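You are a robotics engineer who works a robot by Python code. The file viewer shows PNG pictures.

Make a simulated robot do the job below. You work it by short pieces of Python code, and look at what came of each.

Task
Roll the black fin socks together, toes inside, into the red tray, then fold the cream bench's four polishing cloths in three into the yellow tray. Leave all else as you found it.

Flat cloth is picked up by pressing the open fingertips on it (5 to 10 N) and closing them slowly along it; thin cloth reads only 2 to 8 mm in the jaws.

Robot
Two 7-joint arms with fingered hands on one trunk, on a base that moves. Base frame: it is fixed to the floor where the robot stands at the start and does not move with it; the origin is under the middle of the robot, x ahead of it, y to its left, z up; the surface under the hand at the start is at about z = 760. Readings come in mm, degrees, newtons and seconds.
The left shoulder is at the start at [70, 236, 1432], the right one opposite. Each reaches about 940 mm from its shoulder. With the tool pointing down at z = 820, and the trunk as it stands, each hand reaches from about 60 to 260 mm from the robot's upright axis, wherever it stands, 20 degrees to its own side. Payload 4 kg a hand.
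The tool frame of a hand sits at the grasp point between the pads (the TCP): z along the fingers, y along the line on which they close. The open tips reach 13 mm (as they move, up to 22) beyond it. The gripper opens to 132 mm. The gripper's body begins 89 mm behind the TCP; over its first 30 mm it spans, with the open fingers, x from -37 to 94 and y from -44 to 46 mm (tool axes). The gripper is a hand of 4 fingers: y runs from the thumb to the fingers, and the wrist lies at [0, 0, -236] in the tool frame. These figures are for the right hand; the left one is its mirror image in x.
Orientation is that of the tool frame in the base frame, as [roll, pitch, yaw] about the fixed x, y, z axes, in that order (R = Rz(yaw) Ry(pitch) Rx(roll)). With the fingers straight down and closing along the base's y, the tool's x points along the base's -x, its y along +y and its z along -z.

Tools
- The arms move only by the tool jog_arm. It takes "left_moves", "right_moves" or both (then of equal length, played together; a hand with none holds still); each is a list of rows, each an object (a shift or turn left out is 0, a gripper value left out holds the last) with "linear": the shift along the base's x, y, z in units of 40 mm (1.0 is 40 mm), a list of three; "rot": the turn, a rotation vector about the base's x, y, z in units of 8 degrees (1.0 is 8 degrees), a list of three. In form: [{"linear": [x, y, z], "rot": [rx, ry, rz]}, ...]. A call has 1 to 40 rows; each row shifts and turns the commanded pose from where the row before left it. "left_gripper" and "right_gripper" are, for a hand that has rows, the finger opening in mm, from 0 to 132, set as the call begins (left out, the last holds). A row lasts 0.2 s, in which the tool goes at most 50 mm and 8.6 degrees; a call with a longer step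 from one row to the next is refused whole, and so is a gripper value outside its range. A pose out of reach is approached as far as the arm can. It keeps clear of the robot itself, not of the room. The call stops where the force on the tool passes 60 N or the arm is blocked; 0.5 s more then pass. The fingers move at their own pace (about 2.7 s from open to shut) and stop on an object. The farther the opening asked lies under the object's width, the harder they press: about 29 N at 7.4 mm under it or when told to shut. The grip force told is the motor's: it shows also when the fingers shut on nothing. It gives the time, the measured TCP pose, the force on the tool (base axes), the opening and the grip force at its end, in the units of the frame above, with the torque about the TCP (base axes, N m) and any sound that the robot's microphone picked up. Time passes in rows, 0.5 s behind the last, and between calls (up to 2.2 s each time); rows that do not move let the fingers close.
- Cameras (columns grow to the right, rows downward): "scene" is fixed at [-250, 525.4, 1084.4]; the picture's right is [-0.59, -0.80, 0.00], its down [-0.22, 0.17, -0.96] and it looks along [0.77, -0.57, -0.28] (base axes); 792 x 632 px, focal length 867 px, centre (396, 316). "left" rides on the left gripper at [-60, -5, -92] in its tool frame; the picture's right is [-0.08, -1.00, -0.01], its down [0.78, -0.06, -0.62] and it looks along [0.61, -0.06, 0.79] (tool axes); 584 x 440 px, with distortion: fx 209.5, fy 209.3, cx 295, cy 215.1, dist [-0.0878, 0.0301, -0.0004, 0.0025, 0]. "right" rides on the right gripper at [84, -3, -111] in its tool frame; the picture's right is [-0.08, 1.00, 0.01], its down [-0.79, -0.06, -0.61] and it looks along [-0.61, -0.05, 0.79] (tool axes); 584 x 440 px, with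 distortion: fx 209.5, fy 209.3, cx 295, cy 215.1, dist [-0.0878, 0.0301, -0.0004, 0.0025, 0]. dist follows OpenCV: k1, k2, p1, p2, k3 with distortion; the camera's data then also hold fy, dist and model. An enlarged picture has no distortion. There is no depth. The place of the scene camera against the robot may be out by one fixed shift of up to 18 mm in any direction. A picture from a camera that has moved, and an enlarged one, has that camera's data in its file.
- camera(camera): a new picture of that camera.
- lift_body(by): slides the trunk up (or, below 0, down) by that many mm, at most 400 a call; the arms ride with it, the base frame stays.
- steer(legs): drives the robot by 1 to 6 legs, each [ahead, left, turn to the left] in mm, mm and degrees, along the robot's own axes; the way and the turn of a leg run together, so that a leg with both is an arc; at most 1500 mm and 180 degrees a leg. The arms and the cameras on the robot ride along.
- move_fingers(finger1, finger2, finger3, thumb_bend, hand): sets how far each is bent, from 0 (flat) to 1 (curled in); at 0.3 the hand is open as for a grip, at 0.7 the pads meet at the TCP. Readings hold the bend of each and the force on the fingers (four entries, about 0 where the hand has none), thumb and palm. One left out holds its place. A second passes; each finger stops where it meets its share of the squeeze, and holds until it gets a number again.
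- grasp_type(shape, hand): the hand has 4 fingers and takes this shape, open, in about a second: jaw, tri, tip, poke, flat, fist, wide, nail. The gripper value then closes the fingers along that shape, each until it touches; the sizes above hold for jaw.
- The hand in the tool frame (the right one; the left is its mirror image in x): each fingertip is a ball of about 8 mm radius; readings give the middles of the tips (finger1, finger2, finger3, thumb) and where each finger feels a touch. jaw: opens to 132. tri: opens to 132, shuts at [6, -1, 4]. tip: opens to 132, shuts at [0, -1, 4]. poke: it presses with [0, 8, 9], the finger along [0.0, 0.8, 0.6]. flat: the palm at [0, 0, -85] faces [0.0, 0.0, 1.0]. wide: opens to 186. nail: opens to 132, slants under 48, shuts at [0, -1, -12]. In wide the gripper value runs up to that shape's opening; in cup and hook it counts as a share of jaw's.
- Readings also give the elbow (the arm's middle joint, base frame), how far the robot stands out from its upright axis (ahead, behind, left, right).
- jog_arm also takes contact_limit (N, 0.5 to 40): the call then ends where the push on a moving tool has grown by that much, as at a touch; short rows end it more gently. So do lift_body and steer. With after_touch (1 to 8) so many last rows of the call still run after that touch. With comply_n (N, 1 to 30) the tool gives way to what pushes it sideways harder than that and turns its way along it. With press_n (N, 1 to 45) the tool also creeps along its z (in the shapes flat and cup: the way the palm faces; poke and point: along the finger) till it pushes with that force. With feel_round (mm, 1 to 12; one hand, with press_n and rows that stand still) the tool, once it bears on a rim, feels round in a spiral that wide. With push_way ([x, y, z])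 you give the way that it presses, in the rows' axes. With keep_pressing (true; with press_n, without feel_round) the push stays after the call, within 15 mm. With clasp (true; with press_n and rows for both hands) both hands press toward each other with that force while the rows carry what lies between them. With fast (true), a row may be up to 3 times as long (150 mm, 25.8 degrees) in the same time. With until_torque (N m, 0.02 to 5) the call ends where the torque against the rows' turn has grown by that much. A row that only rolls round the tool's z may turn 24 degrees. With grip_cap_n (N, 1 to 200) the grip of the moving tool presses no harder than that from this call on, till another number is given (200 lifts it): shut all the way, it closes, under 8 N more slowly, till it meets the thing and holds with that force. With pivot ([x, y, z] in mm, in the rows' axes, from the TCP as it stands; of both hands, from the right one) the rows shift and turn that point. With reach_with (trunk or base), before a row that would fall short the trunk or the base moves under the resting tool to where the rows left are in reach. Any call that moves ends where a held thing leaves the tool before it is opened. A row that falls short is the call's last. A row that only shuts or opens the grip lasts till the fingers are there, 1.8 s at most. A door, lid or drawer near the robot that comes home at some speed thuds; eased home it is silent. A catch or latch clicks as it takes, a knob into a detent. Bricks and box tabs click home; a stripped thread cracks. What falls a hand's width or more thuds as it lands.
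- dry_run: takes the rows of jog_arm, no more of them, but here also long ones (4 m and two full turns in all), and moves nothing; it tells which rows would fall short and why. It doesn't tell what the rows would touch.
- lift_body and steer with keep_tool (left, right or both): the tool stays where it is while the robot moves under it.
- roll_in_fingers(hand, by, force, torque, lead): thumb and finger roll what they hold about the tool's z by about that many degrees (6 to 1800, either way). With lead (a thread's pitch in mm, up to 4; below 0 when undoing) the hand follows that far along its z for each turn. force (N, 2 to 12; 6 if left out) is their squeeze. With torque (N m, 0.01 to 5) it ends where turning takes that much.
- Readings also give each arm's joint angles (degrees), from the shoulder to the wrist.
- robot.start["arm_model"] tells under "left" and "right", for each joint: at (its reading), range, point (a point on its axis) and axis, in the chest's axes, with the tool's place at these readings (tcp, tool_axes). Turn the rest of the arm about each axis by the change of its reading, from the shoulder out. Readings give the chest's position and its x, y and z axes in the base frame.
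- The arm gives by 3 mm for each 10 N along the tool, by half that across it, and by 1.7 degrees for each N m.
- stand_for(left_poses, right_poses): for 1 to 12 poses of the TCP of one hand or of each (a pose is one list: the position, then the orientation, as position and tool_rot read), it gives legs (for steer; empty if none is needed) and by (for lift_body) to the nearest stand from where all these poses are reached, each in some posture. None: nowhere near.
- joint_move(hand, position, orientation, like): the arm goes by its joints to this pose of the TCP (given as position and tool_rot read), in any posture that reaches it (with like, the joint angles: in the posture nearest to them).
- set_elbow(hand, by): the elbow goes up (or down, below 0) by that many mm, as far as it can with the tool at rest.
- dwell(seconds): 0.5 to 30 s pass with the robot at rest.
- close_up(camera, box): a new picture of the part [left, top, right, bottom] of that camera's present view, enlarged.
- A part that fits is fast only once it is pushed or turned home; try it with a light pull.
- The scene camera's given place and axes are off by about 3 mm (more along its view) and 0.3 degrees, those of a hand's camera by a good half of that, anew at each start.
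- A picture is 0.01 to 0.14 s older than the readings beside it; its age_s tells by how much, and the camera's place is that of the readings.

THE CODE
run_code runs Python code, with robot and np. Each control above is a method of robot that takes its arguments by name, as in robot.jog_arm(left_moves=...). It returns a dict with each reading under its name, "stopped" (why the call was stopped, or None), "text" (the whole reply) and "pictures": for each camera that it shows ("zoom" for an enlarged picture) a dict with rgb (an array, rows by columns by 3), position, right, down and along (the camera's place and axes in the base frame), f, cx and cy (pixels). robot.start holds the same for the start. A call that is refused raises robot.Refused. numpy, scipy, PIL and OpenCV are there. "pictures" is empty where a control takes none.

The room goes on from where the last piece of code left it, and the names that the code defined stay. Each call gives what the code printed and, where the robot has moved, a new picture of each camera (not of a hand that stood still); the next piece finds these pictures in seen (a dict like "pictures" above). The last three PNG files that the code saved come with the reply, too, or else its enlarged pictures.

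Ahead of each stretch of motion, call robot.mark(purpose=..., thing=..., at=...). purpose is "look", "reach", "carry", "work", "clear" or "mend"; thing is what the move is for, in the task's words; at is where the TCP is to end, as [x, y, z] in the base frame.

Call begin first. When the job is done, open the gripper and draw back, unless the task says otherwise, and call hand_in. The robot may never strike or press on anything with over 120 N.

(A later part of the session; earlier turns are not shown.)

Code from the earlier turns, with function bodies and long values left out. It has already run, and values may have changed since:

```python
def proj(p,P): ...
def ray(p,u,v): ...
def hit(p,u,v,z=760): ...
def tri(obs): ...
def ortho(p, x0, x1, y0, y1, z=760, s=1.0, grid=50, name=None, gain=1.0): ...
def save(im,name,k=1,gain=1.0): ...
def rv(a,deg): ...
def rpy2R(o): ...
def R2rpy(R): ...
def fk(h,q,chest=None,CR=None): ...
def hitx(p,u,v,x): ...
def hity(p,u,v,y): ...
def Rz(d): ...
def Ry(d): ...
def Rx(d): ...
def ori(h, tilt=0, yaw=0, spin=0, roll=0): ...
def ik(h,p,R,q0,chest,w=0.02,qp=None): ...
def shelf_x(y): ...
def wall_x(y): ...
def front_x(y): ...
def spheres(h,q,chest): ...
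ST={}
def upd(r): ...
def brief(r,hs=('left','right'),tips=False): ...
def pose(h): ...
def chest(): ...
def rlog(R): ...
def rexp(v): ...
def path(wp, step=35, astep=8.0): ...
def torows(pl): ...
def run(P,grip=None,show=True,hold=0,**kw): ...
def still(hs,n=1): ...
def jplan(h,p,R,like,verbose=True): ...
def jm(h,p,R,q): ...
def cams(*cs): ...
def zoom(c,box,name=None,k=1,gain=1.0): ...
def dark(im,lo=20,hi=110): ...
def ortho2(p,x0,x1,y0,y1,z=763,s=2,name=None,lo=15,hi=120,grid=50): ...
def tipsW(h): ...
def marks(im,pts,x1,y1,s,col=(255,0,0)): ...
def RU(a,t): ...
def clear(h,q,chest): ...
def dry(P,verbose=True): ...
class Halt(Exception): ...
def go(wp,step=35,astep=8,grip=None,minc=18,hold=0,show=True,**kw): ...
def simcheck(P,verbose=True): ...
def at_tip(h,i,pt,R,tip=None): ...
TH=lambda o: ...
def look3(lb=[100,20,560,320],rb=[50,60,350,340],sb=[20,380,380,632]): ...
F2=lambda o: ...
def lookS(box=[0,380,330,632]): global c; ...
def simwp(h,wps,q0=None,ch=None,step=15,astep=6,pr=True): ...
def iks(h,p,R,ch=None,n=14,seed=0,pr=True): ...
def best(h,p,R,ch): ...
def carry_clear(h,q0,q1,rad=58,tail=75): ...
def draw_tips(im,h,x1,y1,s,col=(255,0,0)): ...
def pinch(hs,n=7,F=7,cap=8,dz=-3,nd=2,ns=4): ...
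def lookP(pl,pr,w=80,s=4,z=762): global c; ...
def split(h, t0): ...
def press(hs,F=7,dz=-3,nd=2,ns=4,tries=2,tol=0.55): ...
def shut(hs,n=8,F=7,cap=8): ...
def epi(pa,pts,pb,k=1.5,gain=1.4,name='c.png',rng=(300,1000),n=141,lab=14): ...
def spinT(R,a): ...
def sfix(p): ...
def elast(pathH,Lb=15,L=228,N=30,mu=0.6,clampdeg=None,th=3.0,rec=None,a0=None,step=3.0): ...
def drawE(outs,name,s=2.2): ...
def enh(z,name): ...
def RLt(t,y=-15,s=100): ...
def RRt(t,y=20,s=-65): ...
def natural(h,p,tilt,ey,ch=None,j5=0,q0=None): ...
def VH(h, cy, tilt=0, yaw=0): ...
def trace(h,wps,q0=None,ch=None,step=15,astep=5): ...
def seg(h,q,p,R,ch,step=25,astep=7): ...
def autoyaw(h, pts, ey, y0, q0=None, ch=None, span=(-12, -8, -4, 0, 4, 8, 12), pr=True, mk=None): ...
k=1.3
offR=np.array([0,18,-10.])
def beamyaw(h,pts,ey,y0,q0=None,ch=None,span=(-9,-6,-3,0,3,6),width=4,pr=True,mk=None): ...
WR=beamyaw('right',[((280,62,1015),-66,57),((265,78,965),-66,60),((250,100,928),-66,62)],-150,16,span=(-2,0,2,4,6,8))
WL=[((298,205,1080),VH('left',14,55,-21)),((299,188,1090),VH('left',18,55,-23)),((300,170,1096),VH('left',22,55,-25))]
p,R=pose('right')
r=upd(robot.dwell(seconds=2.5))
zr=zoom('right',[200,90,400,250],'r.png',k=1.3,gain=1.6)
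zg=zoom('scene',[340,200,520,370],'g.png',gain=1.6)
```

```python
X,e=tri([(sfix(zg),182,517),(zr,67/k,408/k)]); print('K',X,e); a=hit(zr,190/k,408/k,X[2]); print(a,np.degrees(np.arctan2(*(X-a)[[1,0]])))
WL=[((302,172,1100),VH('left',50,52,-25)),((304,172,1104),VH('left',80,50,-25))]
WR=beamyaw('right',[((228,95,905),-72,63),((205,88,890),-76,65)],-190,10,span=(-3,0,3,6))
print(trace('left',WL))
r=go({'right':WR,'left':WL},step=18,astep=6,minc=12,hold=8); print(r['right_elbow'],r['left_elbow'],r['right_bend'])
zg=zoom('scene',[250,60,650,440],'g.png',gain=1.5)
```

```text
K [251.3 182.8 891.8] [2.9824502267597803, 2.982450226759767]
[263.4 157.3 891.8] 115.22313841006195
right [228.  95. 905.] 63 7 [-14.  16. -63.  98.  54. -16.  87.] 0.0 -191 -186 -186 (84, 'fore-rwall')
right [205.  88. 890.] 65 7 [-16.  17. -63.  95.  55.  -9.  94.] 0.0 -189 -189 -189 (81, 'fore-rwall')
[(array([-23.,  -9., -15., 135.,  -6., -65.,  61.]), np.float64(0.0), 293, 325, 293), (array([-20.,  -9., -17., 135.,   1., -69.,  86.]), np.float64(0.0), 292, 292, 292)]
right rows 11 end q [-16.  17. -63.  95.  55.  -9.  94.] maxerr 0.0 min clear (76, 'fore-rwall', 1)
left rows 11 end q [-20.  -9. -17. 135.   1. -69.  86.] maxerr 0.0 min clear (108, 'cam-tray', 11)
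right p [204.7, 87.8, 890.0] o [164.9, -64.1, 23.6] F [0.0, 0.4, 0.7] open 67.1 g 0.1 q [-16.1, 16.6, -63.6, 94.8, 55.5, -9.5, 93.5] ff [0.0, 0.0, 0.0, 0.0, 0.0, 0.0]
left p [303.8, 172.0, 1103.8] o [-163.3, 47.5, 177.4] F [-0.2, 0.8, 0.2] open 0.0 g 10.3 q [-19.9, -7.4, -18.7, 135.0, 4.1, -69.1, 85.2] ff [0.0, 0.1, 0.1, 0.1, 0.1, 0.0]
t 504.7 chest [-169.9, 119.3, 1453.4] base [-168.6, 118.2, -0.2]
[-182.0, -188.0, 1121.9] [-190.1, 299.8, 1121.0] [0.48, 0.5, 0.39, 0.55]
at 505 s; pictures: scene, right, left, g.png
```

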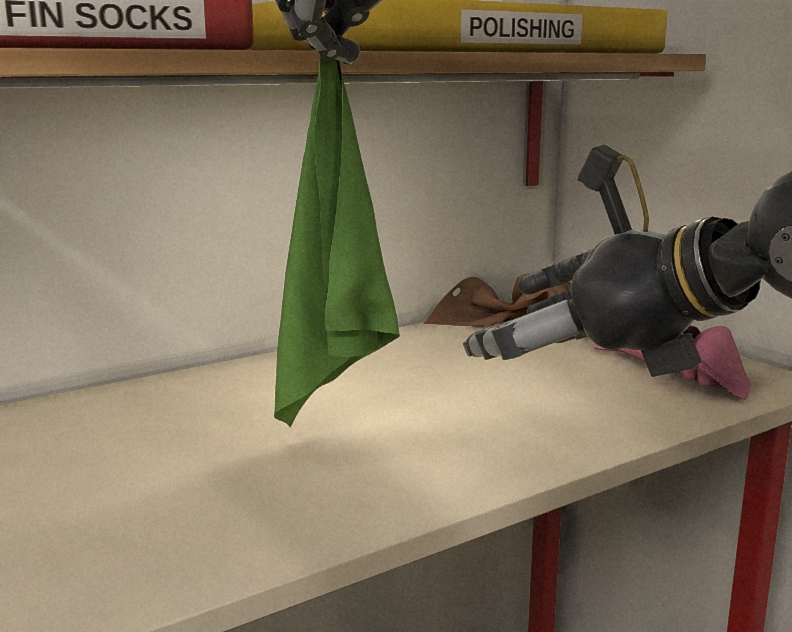

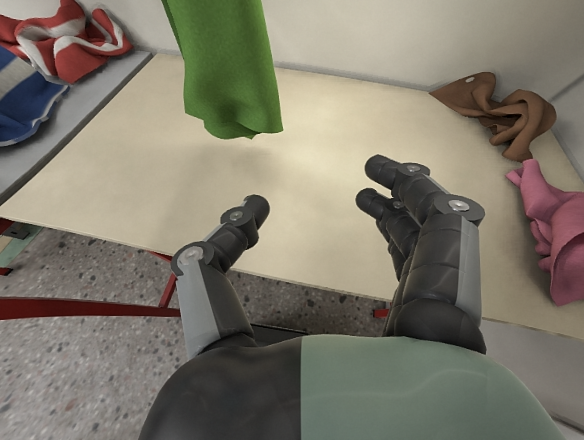

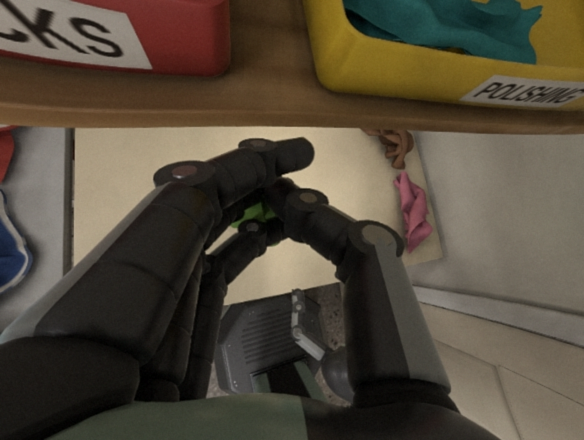

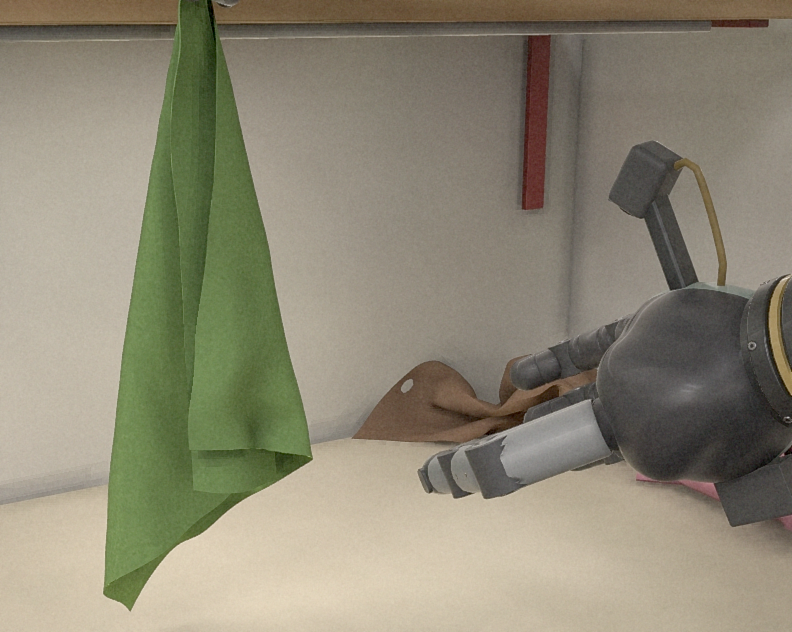

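```python
def strip(cam,box,n=4,name='s.png',gain=1.5,k=0.5):
    zs=[zoom(cam,box) for i in range(n)]
    save(np.hstack([z['rgb'][:,200:600] if cam=='scene' else z['rgb'] for z in zs]),name,k=k,gain=gain); return zs[-1]
z=strip('scene',[230,40,470,440],n=5,k=0.75)
zr=zoom('right',[140,0,340,160],'r.png',k=1.3,gain=1.6); zg=zoom('scene',[260,270,420,440],'g.png',gain=1.6)
```

```text
at 505 s; pictures: s.png, r.png, g.png
```

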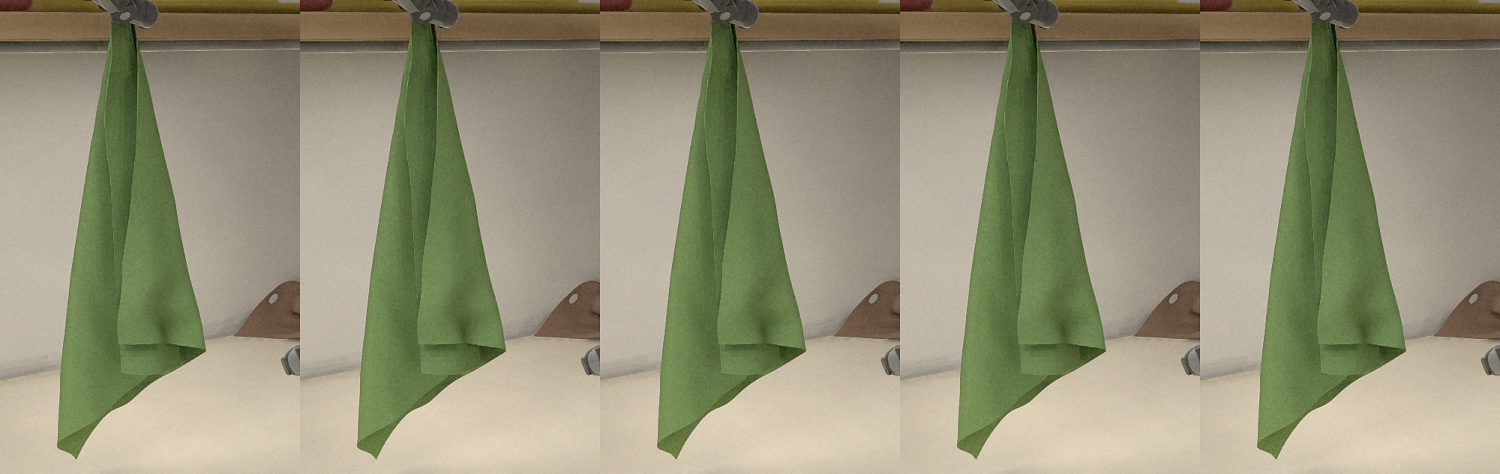

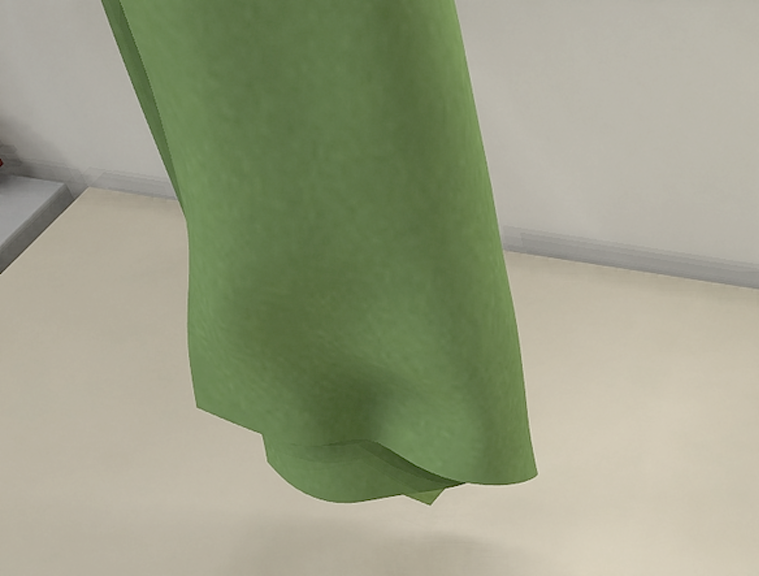

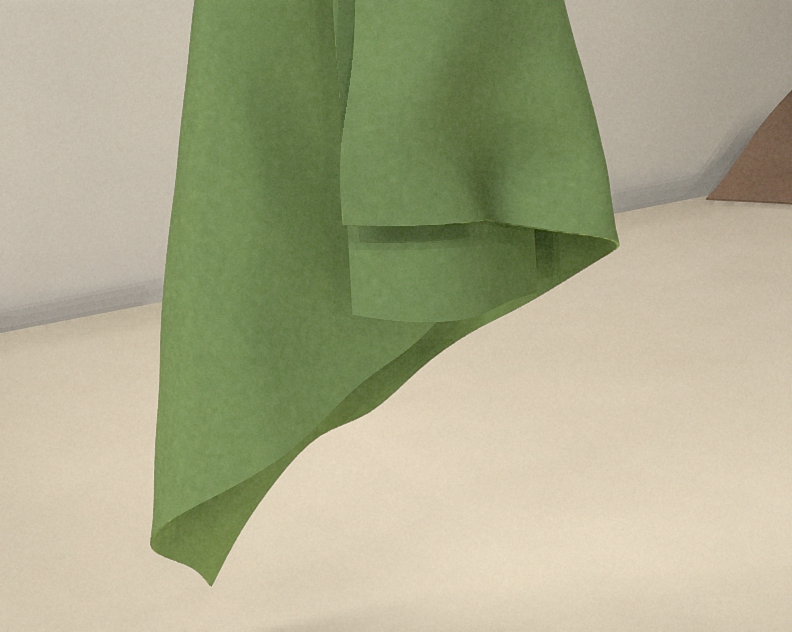

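```python
G=sfix(zg)
for n,a,b in (('K',(343,225),(197,408)),('dimple',(487,221),(373,441)),('K bend',(618,245),(537,474)),('M',(353,315),(267,462)),('M mid',(430,322),(340,502)),('bottom',(211,586),(431,505))):
    print(n,tri([(G,*a),(zr,b[0]/k,b[1]/k)]))
print(pose('left')[0])
```

```text
K (array([277.8, 203.5, 894. ]), [0.04563585294866796, 0.04563585294868588])
dimple (array([285.6, 163. , 885.1]), [0.5402252788841978, 0.5402252788840454])
K bend (array([297.3, 120.9, 870. ]), [0.5887399207929306, 0.5887399207930114])
M (array([286.2, 196.6, 871.7]), [0.27833758853336643, 0.2783375885336042])
M mid (array([284.2, 177.5, 865. ]), [1.8735911051404475, 1.8735911051403593])
bottom (array([372.8, 184.3, 778.5]), [0.7182120322039907, 0.7182120322040724])
[ 303.8  172.  1103.8]
at 505 s; pictures: none, as the robot has not moved
```

```python
WL=beamyaw('left',[((303,177,1108),108,46),((300,182,1113),135,42),((297,186,1118),158,39)],380,-25,span=(-6,-3,0,3,6))
print(dry(path({'left':WL},18,6)))
```

```text
left [ 303.  177. 1108.] 46 -25 [-15.  -5. -24. 135.  25. -76. 100.] 0.0 298 310 310 (99, 'cam-tray')
left [ 300.  182. 1113.] 42 -25 [ -5.   8. -34. 135.  39. -84. 131.] 0.0 337 386 386 (99, 'cam-tray')
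left [ 297.  186. 1118.] 39 -28 [ -1.   9. -35. 135.  45. -91. 151.] 0.0 391 393 393 (106, 'cam-tray')
True
at 505 s; pictures: scene
```

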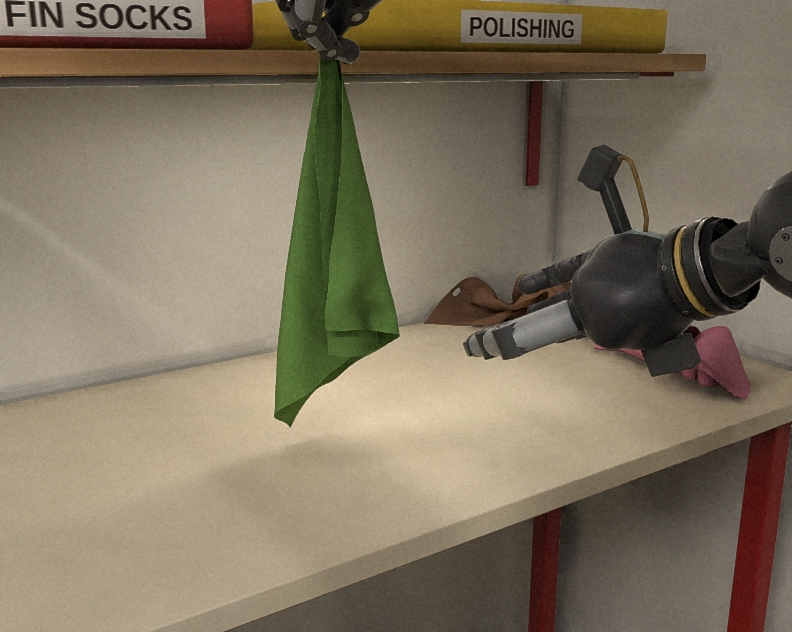

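```python
robot.mark(purpose='work',thing='green polishing cloth',at=[297,186,1118])
r=go({'left':WL},step=18,astep=5,minc=12,hold=10); print(r['left_elbow'],r['left_fingertips'])
zr=zoom('right',[120,0,360,190],'r.png',k=1.3,gain=1.6); zg=zoom('scene',[230,200,470,440],'g.png',gain=1.6)
```

```text
left rows 17 end q [ -0.  10. -36. 135.  46. -91. 151.] maxerr 0.0 min clear (98, 'cam-tray', 9)
left p [298.0, 185.9, 1118.3] o [-141.2, -3.5, -113.3] F [-0.3, 0.7, 0.4] open 0.0 g 10.4 q [1.7, 12.2, -38.7, 135.3, 50.6, -91.4, 150.4] ff [0.0, 0.0, 0.0, 0.0, 0.1, 0.0]
t 510.2 chest [-169.4, 119.7, 1454.0] base [-168.6, 118.2, -0.2]
[-65.9, 408.8, 1111.0] [[-22.5, -5.1, 2.8], [-0.6, 14.4, 8.2], [22.7, -2.2, 2.8], [1.1, 3.1, 0.9]]
at 510 s; pictures: scene, left, r.png, g.png
```

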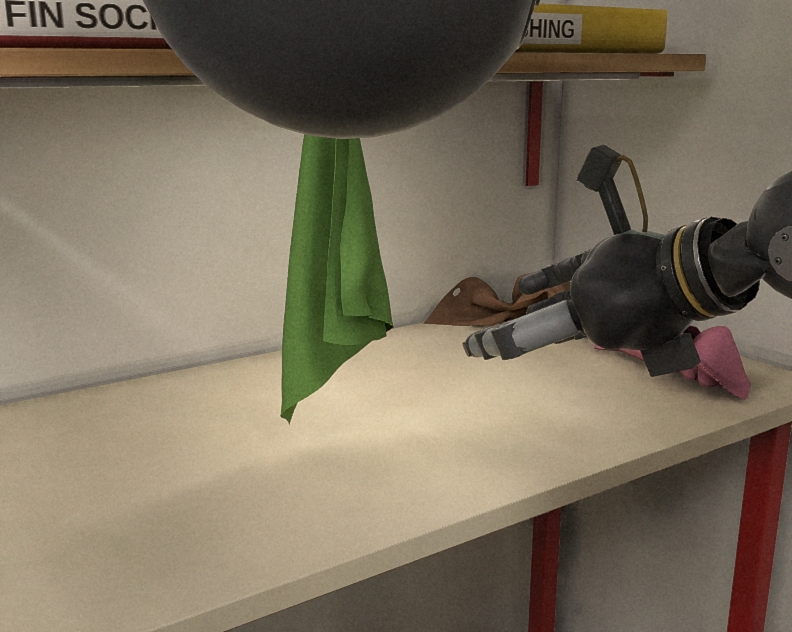

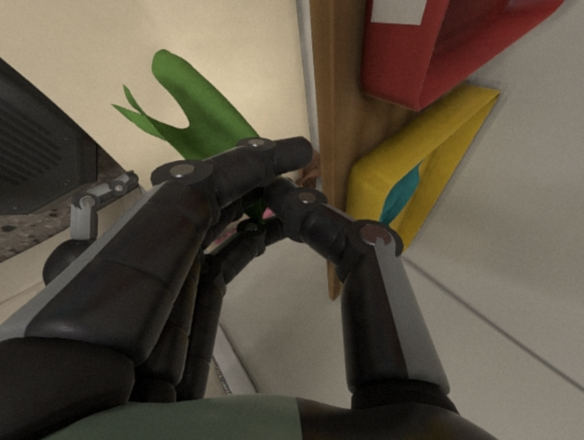

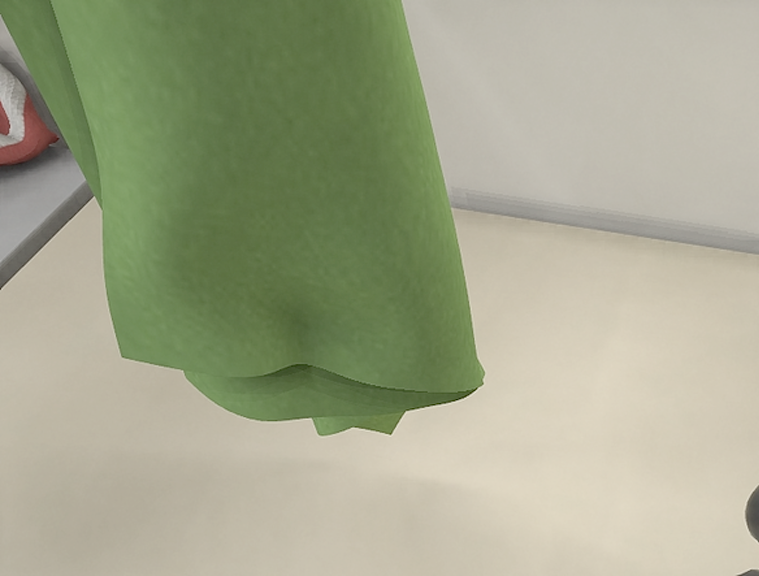

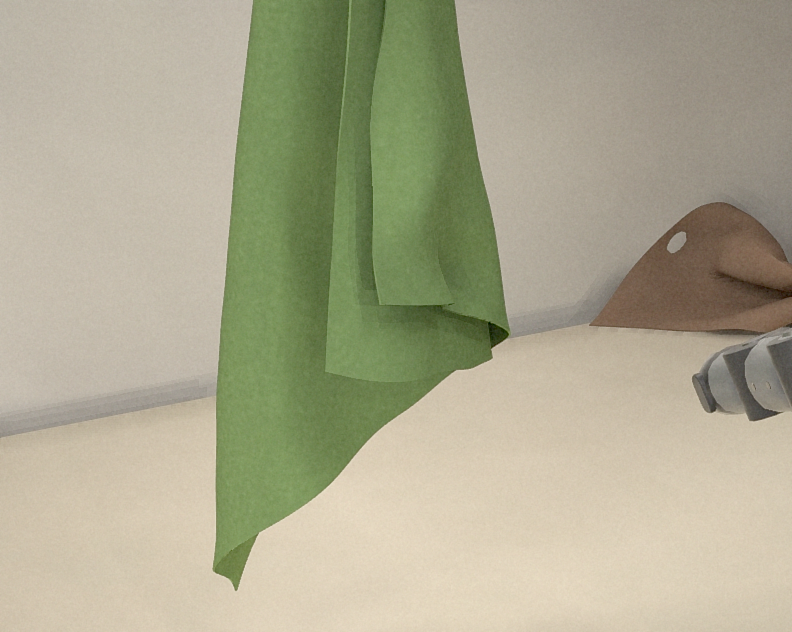

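```python
zr=zoom('right',[120,0,360,190],'r.png',k=1.3,gain=1.6); zg=zoom('scene',[270,250,430,380],'g.png',gain=1.6); zl=zoom('left',[80,30,280,190],'l.png',k=1.3,gain=1.6)
```

```text
at 510 s; pictures: r.png, g.png, l.png
```

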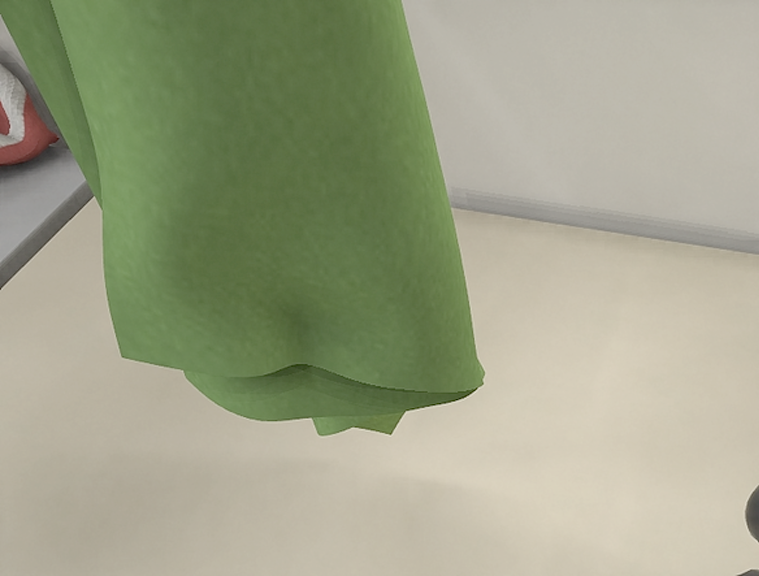

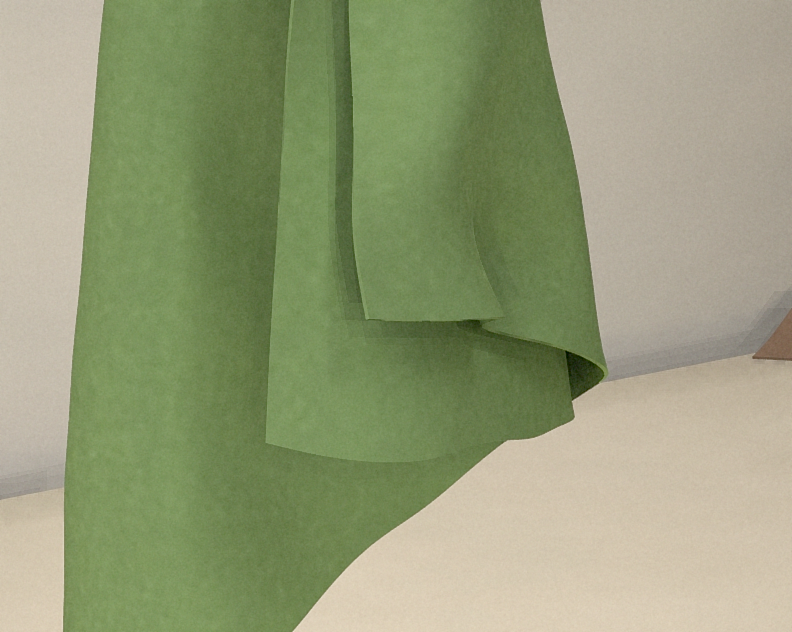

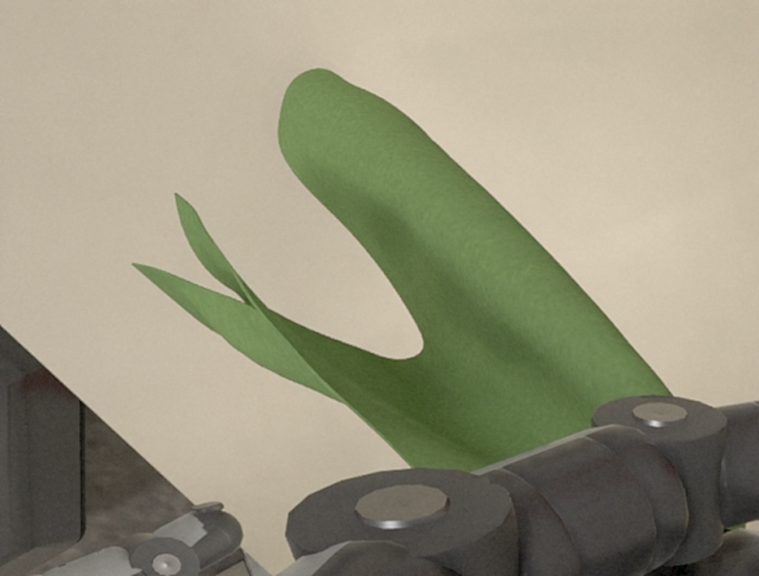

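```python
G=sfix(zg)
print('K',tri([(G,366,319),(zr,122/k,357/k),(zl,133/k,264/k)])); print('M',tri([(G,266,443),(zr,185/k,372/k),(zl,176/k,193/k)]))
print('K rl',tri([(G,366,319),(zr,122/k,357/k)]))
print('K40',tri([(G,503,317),(zr,245/k,378/k)])); print('dimple',tri([(G,480,322),(zr,303/k,364/k)])); print('bend',tri([(G,607,372),(zr,483/k,383/k)]))
print('Kedge',tri([(G,353,215),(zr,104/k,255/k)]))
ortho(robot.camera(camera='left')['pictures']['left'],200,380,100,280,z=900,s=4,grid=20,gain=1.5,name='o.png')
print(ST['right_bend'],ST['right_joint angles'])
```

```text
K (array([246. , 208.1, 913.3]), [0.4518724773671043, 1.1185925515832205, 1.2997333769201045])
M (array([266.8, 213.2, 891. ]), [0.7386711685960613, 1.7985174832676074, 1.6069077044425024])
K rl (array([246.8, 207.3, 913.3]), [0.14421469987478774, 0.14421469987467966])
K40 (array([250.6, 180.5, 908.3]), [0.04353202426046503, 0.04353202426055476])
dimple (array([266.5, 173.4, 902.1]), [0.5340004195180508, 0.5340004195180537])
bend (array([293. , 130.2, 880.6]), [0.3309161524595087, 0.33091615245954853])
Kedge (array([255.9, 204.5, 929. ]), [2.4658632830565463, 2.465863283056519])
[0.48, 0.5, 0.39, 0.55] [-16.0, 16.6, -63.6, 94.7, 55.5, -9.4, 93.6]
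at 510 s; pictures: o.png
```

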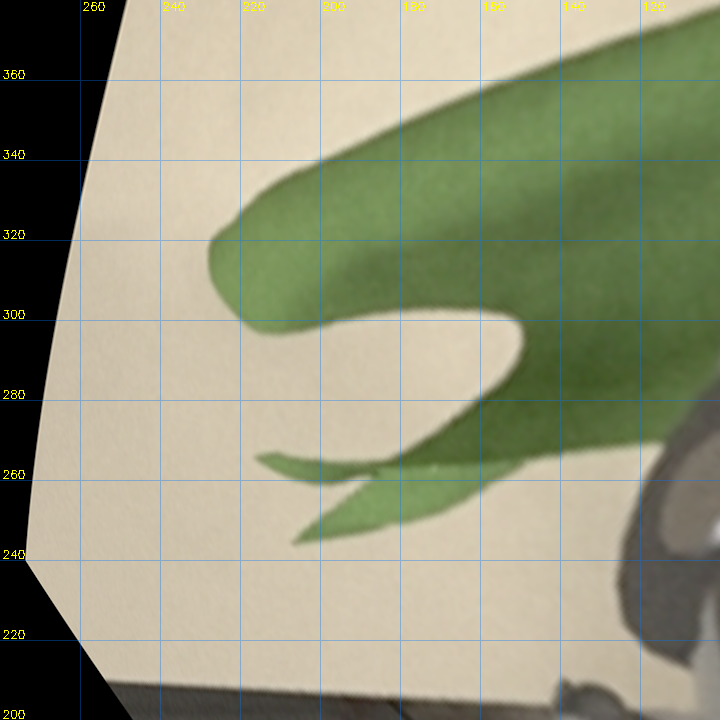

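```python
ims=[]
for i in range(4):
    robot.dwell(seconds=2.0); ims.append(zoom('scene',[230,130,470,440])['rgb'][:,200:600])
save(np.hstack(ims),'s.png',k=0.9,gain=1.5)
```

```text
at 519 s; pictures: scene, s.png
```

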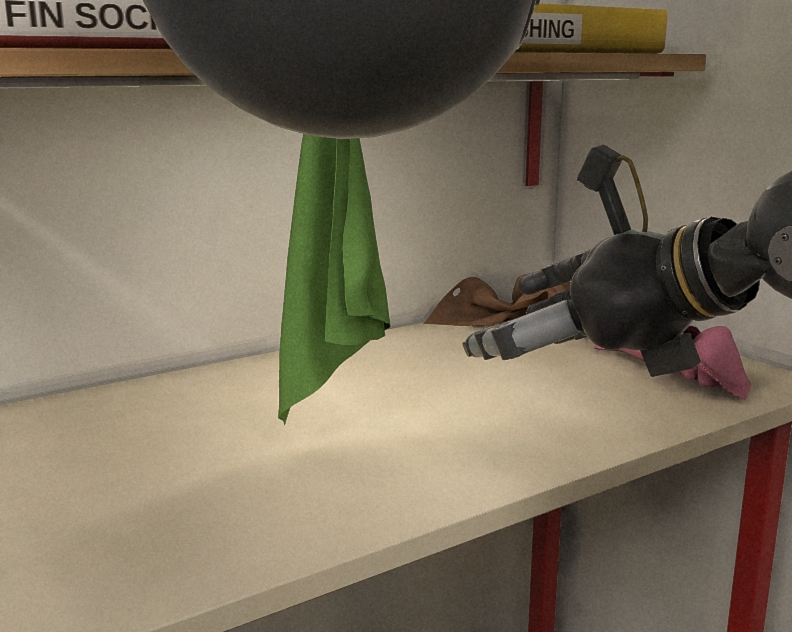

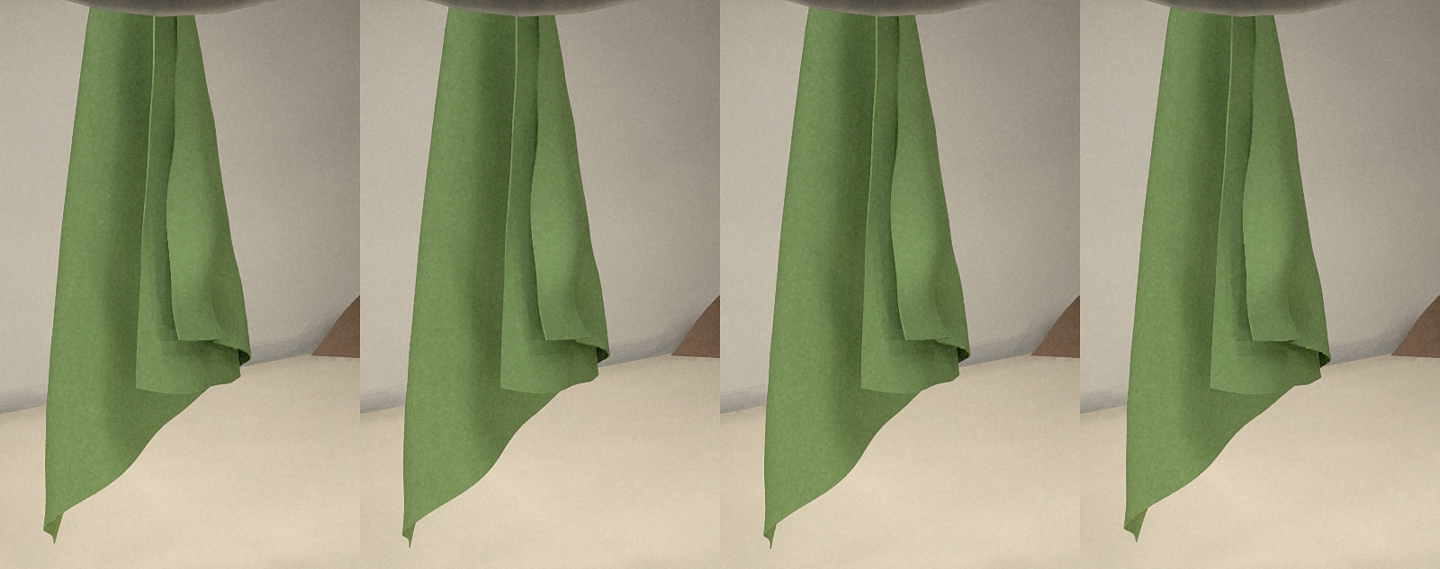

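```python
q0=np.array(ST['left_joint angles'],float); ch=chest()
for t,yw in ((25,-28),(25,0),(18,-28),(18,0),(18,30),(20,60),(12,0),(25,45),(25,-60)):
    R=VH('left',150,t,yw); q,em,e=seg('left',q0,np.array([297,170,1112.]),R,ch,step=10,astep=3)
    print(t,yw,q.round(),round(em,1),round(e[-1]),fk('left',q,ch)[2][3].round(),clear('left',q,ch))
```

```text
25 -28 [  15.   14.  -44.  128.   42. -109.  159.] 0.0 418 [  10.  418. 1130.] (88, 'cam-tray')
25 0 [  38.   24.  -72.  125.   55. -114.  171.] 2.0 471 [ 108.  471. 1200.] (98, 'cam-tray')
18 -28 [   8.   -1.  -27.  125.    8. -114.  171.] 1.5 336 [ -23.  336. 1115.] (81, 'cam-tray')
18 0 [  21.   15.  -48.  124.   30. -114.  171.] 6.8 421 [  39.  421. 1142.] (86, 'cam-tray')
18 30 [  25.   17.  -55.  121.   33. -114.  171.] 18.9 435 [  60.  435. 1155.] (77, 'cam-tray')
20 60 [  25.   16.  -55.  118.   29. -114.  171.] 33.4 429 [  62.  429. 1155.] (63, 'cam-tray')
12 0 [  14.    7.  -37.  122.   18. -114.  171.] 13.3 381 [   8.  381. 1124.] (75, 'cam-tray')
25 45 [  33.   21.  -66.  120.   40. -114.  171.] 27.5 454 [  94.  454. 1183.] (74, 'cam-tray')
25 -60 [   5.   -9.  -18.  125.   23. -114.  148.] 2.0 291 [ -43.  291. 1116.] (67, 'cam-tray')
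at 519 s; pictures: none, as the robot has not moved
```

```python
WL=beamyaw('left',[((300,180,1078),156,38),((303,135,1074),154,37),((305,88,1074),152,37)],400,-28,span=(-6,-3,0,3))
WR=beamyaw('right',[((198,75,886),-78,66),((192,55,882),-80,67),((188,40,880),-82,68)],-190,7,span=(-6,-3,0))
r=go({'left':WL,'right':WR},step=12,astep=5,minc=12,hold=6); print(r['left_elbow'],r['right_elbow'])
zr=zoom('right',[180,10,420,200],'r.png',k=1.3,gain=1.6); zg=zoom('scene',[300,200,540,440],'g.png',gain=1.6)
```

```text
left [ 300.  180. 1078.] 38 -25 [ -4.   7. -37. 130.  50. -84. 143.] 0.0 378 396 378 (92, 'cam-tray')
left [ 303.  135. 1074.] 37 -25 [  6.  12. -50. 125.  51. -85. 155.] 0.0 397 407 407 (84, 'cam-tray')
left [ 305.   88. 1074.] 37 -25 [ 16.  13. -61. 120.  52. -86. 164.] 0.0 404 409 404 (79, 'cam-tray')
right [198.  75. 886.] 66 7 [-17.  18. -63.  94.  55.  -7.  98.] 0.0 -198 -198 -198 (72, 'fore-rwall')
right [192.  55. 882.] 67 1 [-18.  16. -62.  92.  60.  -5.  95.] 0.0 -185 -185 -185 (85, 'fore-rwall')
right [188.  40. 880.] 68 1 [-19.  18. -62.  92.  60.  -3.  99.] 0.0 -196 -196 -196 (74, 'fore-rwall')
left rows 12 end q [ 16.  13. -61. 120.  52. -86. 164.] maxerr 0.0 min clear (79, 'cam-tray', 12)
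right rows 12 end q [-19.  18. -62.  92.  60.  -3.  99.] maxerr 0.0 min clear (72, 'fore-rwall', 4)
left p [303.6, 88.4, 1073.5] o [-142.7, 1.7, -117.2] F [-0.2, 0.8, 0.3] open 0.0 g 9.5 q [17.1, 13.0, -63.4, 120.7, 58.5, -86.2, 160.7] ff [0.0, 0.0, 0.0, 0.0, 0.0, 0.0]
right p [188.3, 39.8, 879.8] o [163.8, -66.9, 18.7] F [-0.3, 0.6, 0.5] open 67.1 g 0.1 q [-19.1, 18.1, -62.3, 92.2, 60.4, -3.6, 98.9] ff [0.0, 0.1, 0.0, 0.0, 0.1, 0.1]
t 522.5 chest [-169.3, 119.3, 1453.1] base [-168.6, 118.2, -0.2]
[14.1, 405.0, 1127.9] [-198.0, -197.0, 1127.9]
at 523 s; pictures: scene, right, left, r.png, g.png
```

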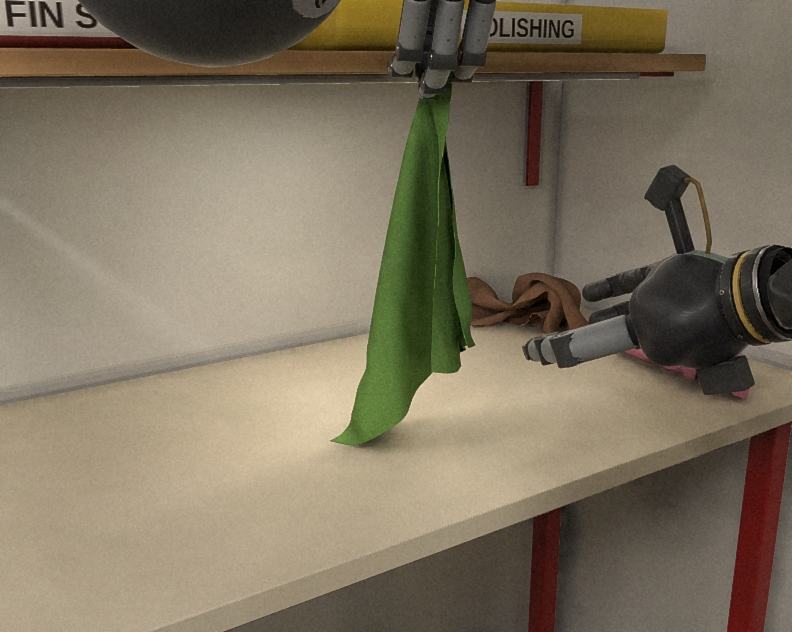

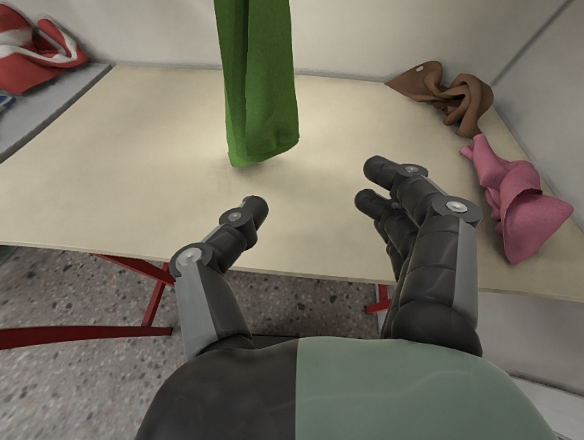

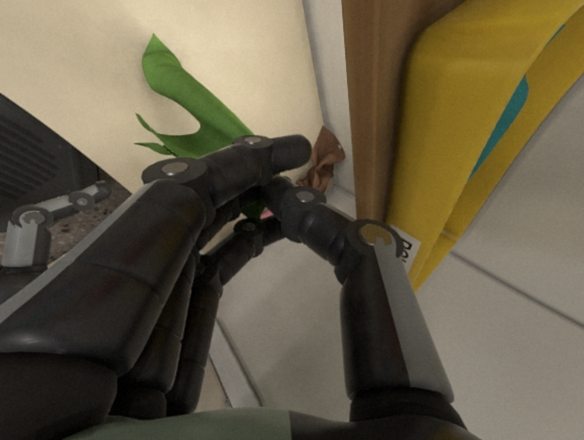

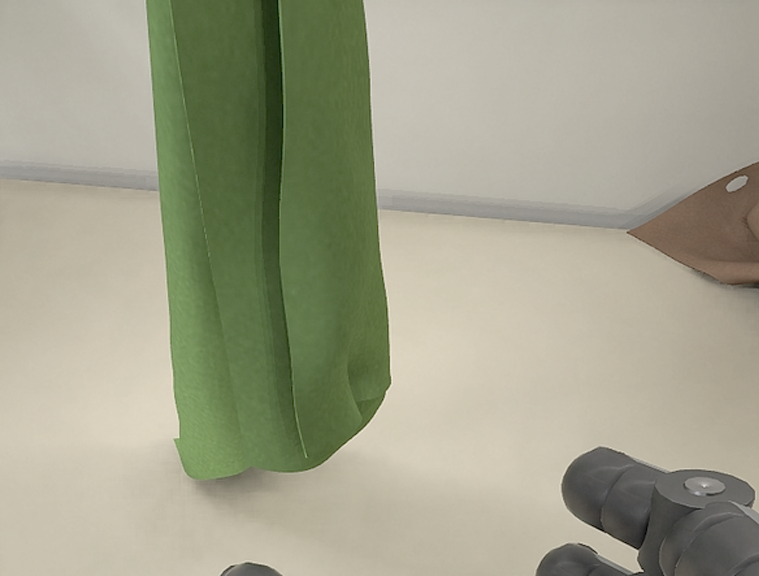

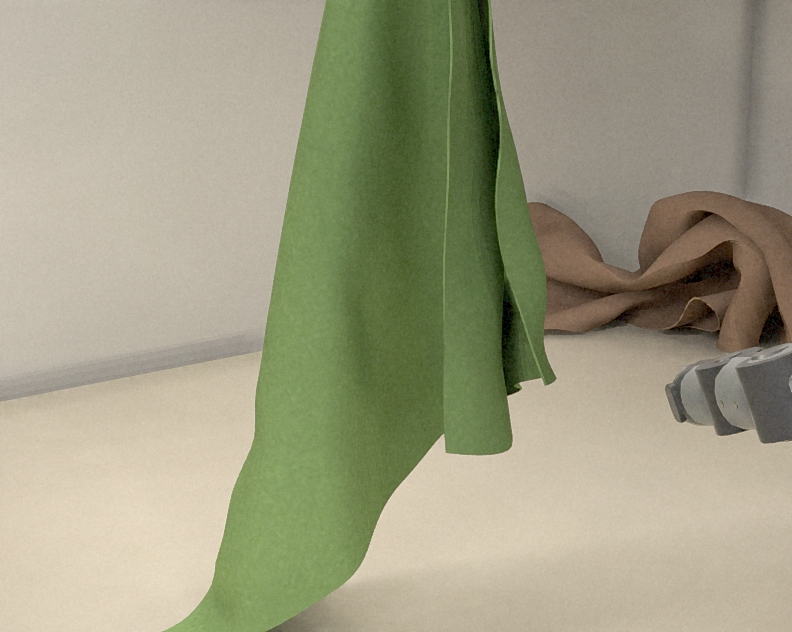

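```python
zr=zoom('right',[215,90,325,175],'r.png',k=1.3,gain=1.6); zg=zoom('scene',[420,290,500,380],'g.png',gain=1.7); zl=zoom('left',[110,85,230,180],'l.png',k=1.3,gain=1.7)
S=sfix(seen['scene']); print(tri([(S,469.5,347),(seen['right'],253.5,164),(seen['left'],134,143)]))
ortho(robot.camera(camera='left')['pictures']['left'],200,360,10,170,z=865,s=4,grid=20,gain=1.5,name='o.png')
```

```text
(array([244.5,  89.2, 863.9]), [3.649022601522088, 4.467841477646163, 3.375806131644349])
at 526 s; pictures: g.png, l.png, o.png
```

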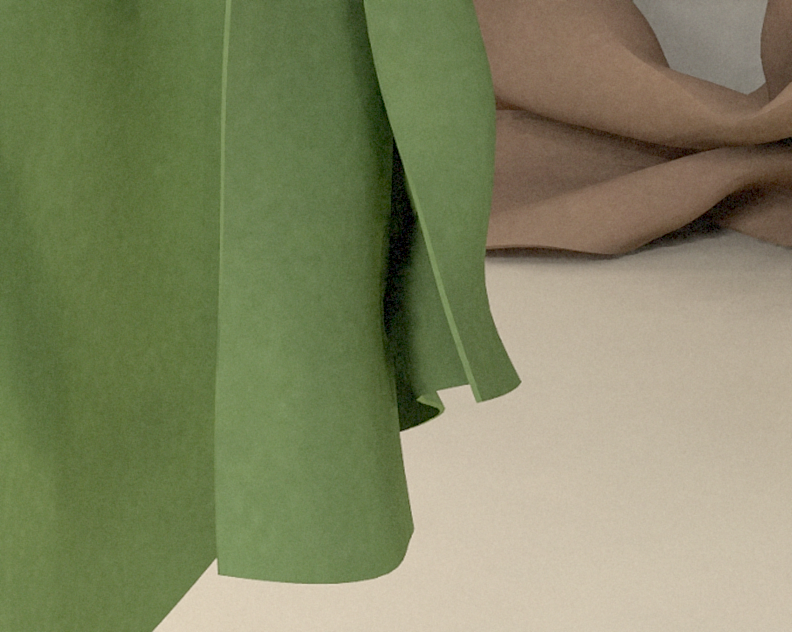

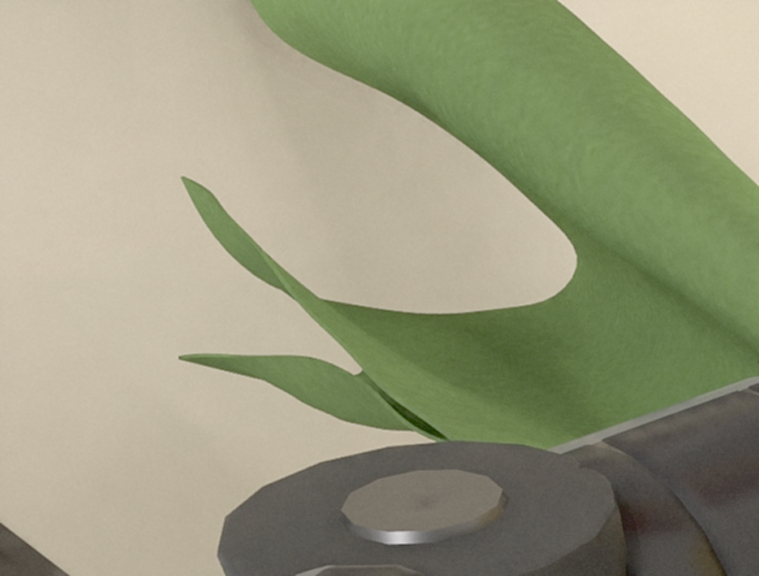

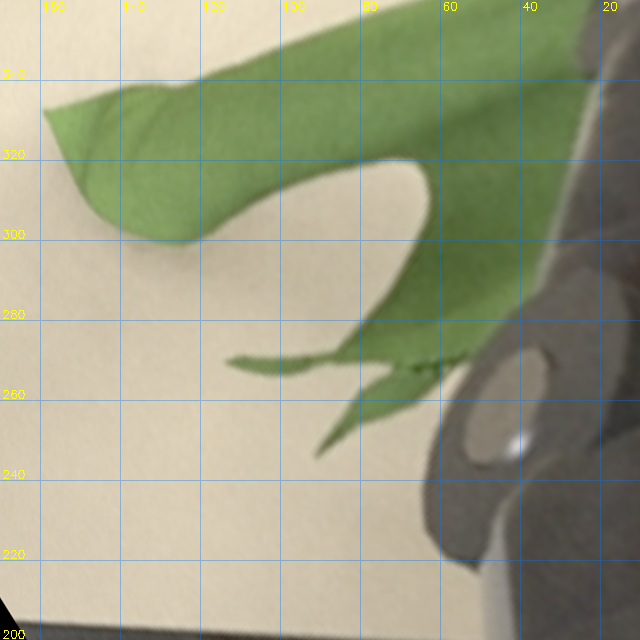

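```python
robot.mark(purpose='reach',thing='green polishing cloth',at=[255,65,875])
r=upd(robot.move_fingers(hand='right',finger2=0.61,thumb_bend=0.62,finger3=0.48))
Rr=ori('right',68,-8)
def tcp_for_thumb(T,R,y=-23.5): return np.array(T,float)-R@[0,y,4]
W=[(tcp_for_thumb((232,110,876),Rr),Rr)]; print(trace('right',W))
r=go({'right':W},step=14,minc=12,hold=3); print(r['right_elbow'],r['right_fingertips'],r['right_bend'],tipsW('right').round(1))
zr=zoom('right',[220,90,400,230],'r.png',k=1.3,gain=1.6); zl=zoom('left',[80,70,230,190],'l.png',k=1.3,gain=1.7); zg=zoom('scene',[420,290,520,390],'g.png',gain=1.7)
```

```text
[(array([-16.,   2., -58.,  80.,  65.,  -3., 103.]), np.float64(0.0), -179, -101, -101)]
right rows 5 end q [-16.   2. -58.  80.  65.  -3. 103.] maxerr 0.0 min clear (91, 'fore-rwall', 1)
right p [224.6, 87.5, 877.7] o [180.0, -68.2, -7.9] F [0.0, 0.4, 0.2] open 55.9 g 0.2 q [-16.2, 1.7, -57.8, 80.3, 64.3, -1.7, 102.7] ff [0.0, 0.0, 0.0, 0.0, 0.0, 0.0]
t 529.5 chest [-169.2, 119.4, 1453.1] base [-168.6, 118.2, -0.2]
[-182.1, -100.1, 1115.0] [[22.5, 44.2, 6.2], [-0.5, 23.4, 5.0], [-23.9, 57.3, 8.1], [-0.7, -22.8, 4.5]] [0.48, 0.61, 0.39, 0.62] [[232.5  41.8 896.3]
 [225.8  63.7 875.4]
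 [215.4  30.9 852.5]
 [231.6 109.5 875.4]]
at 530 s; pictures: scene, right, r.png, l.png, g.png
```

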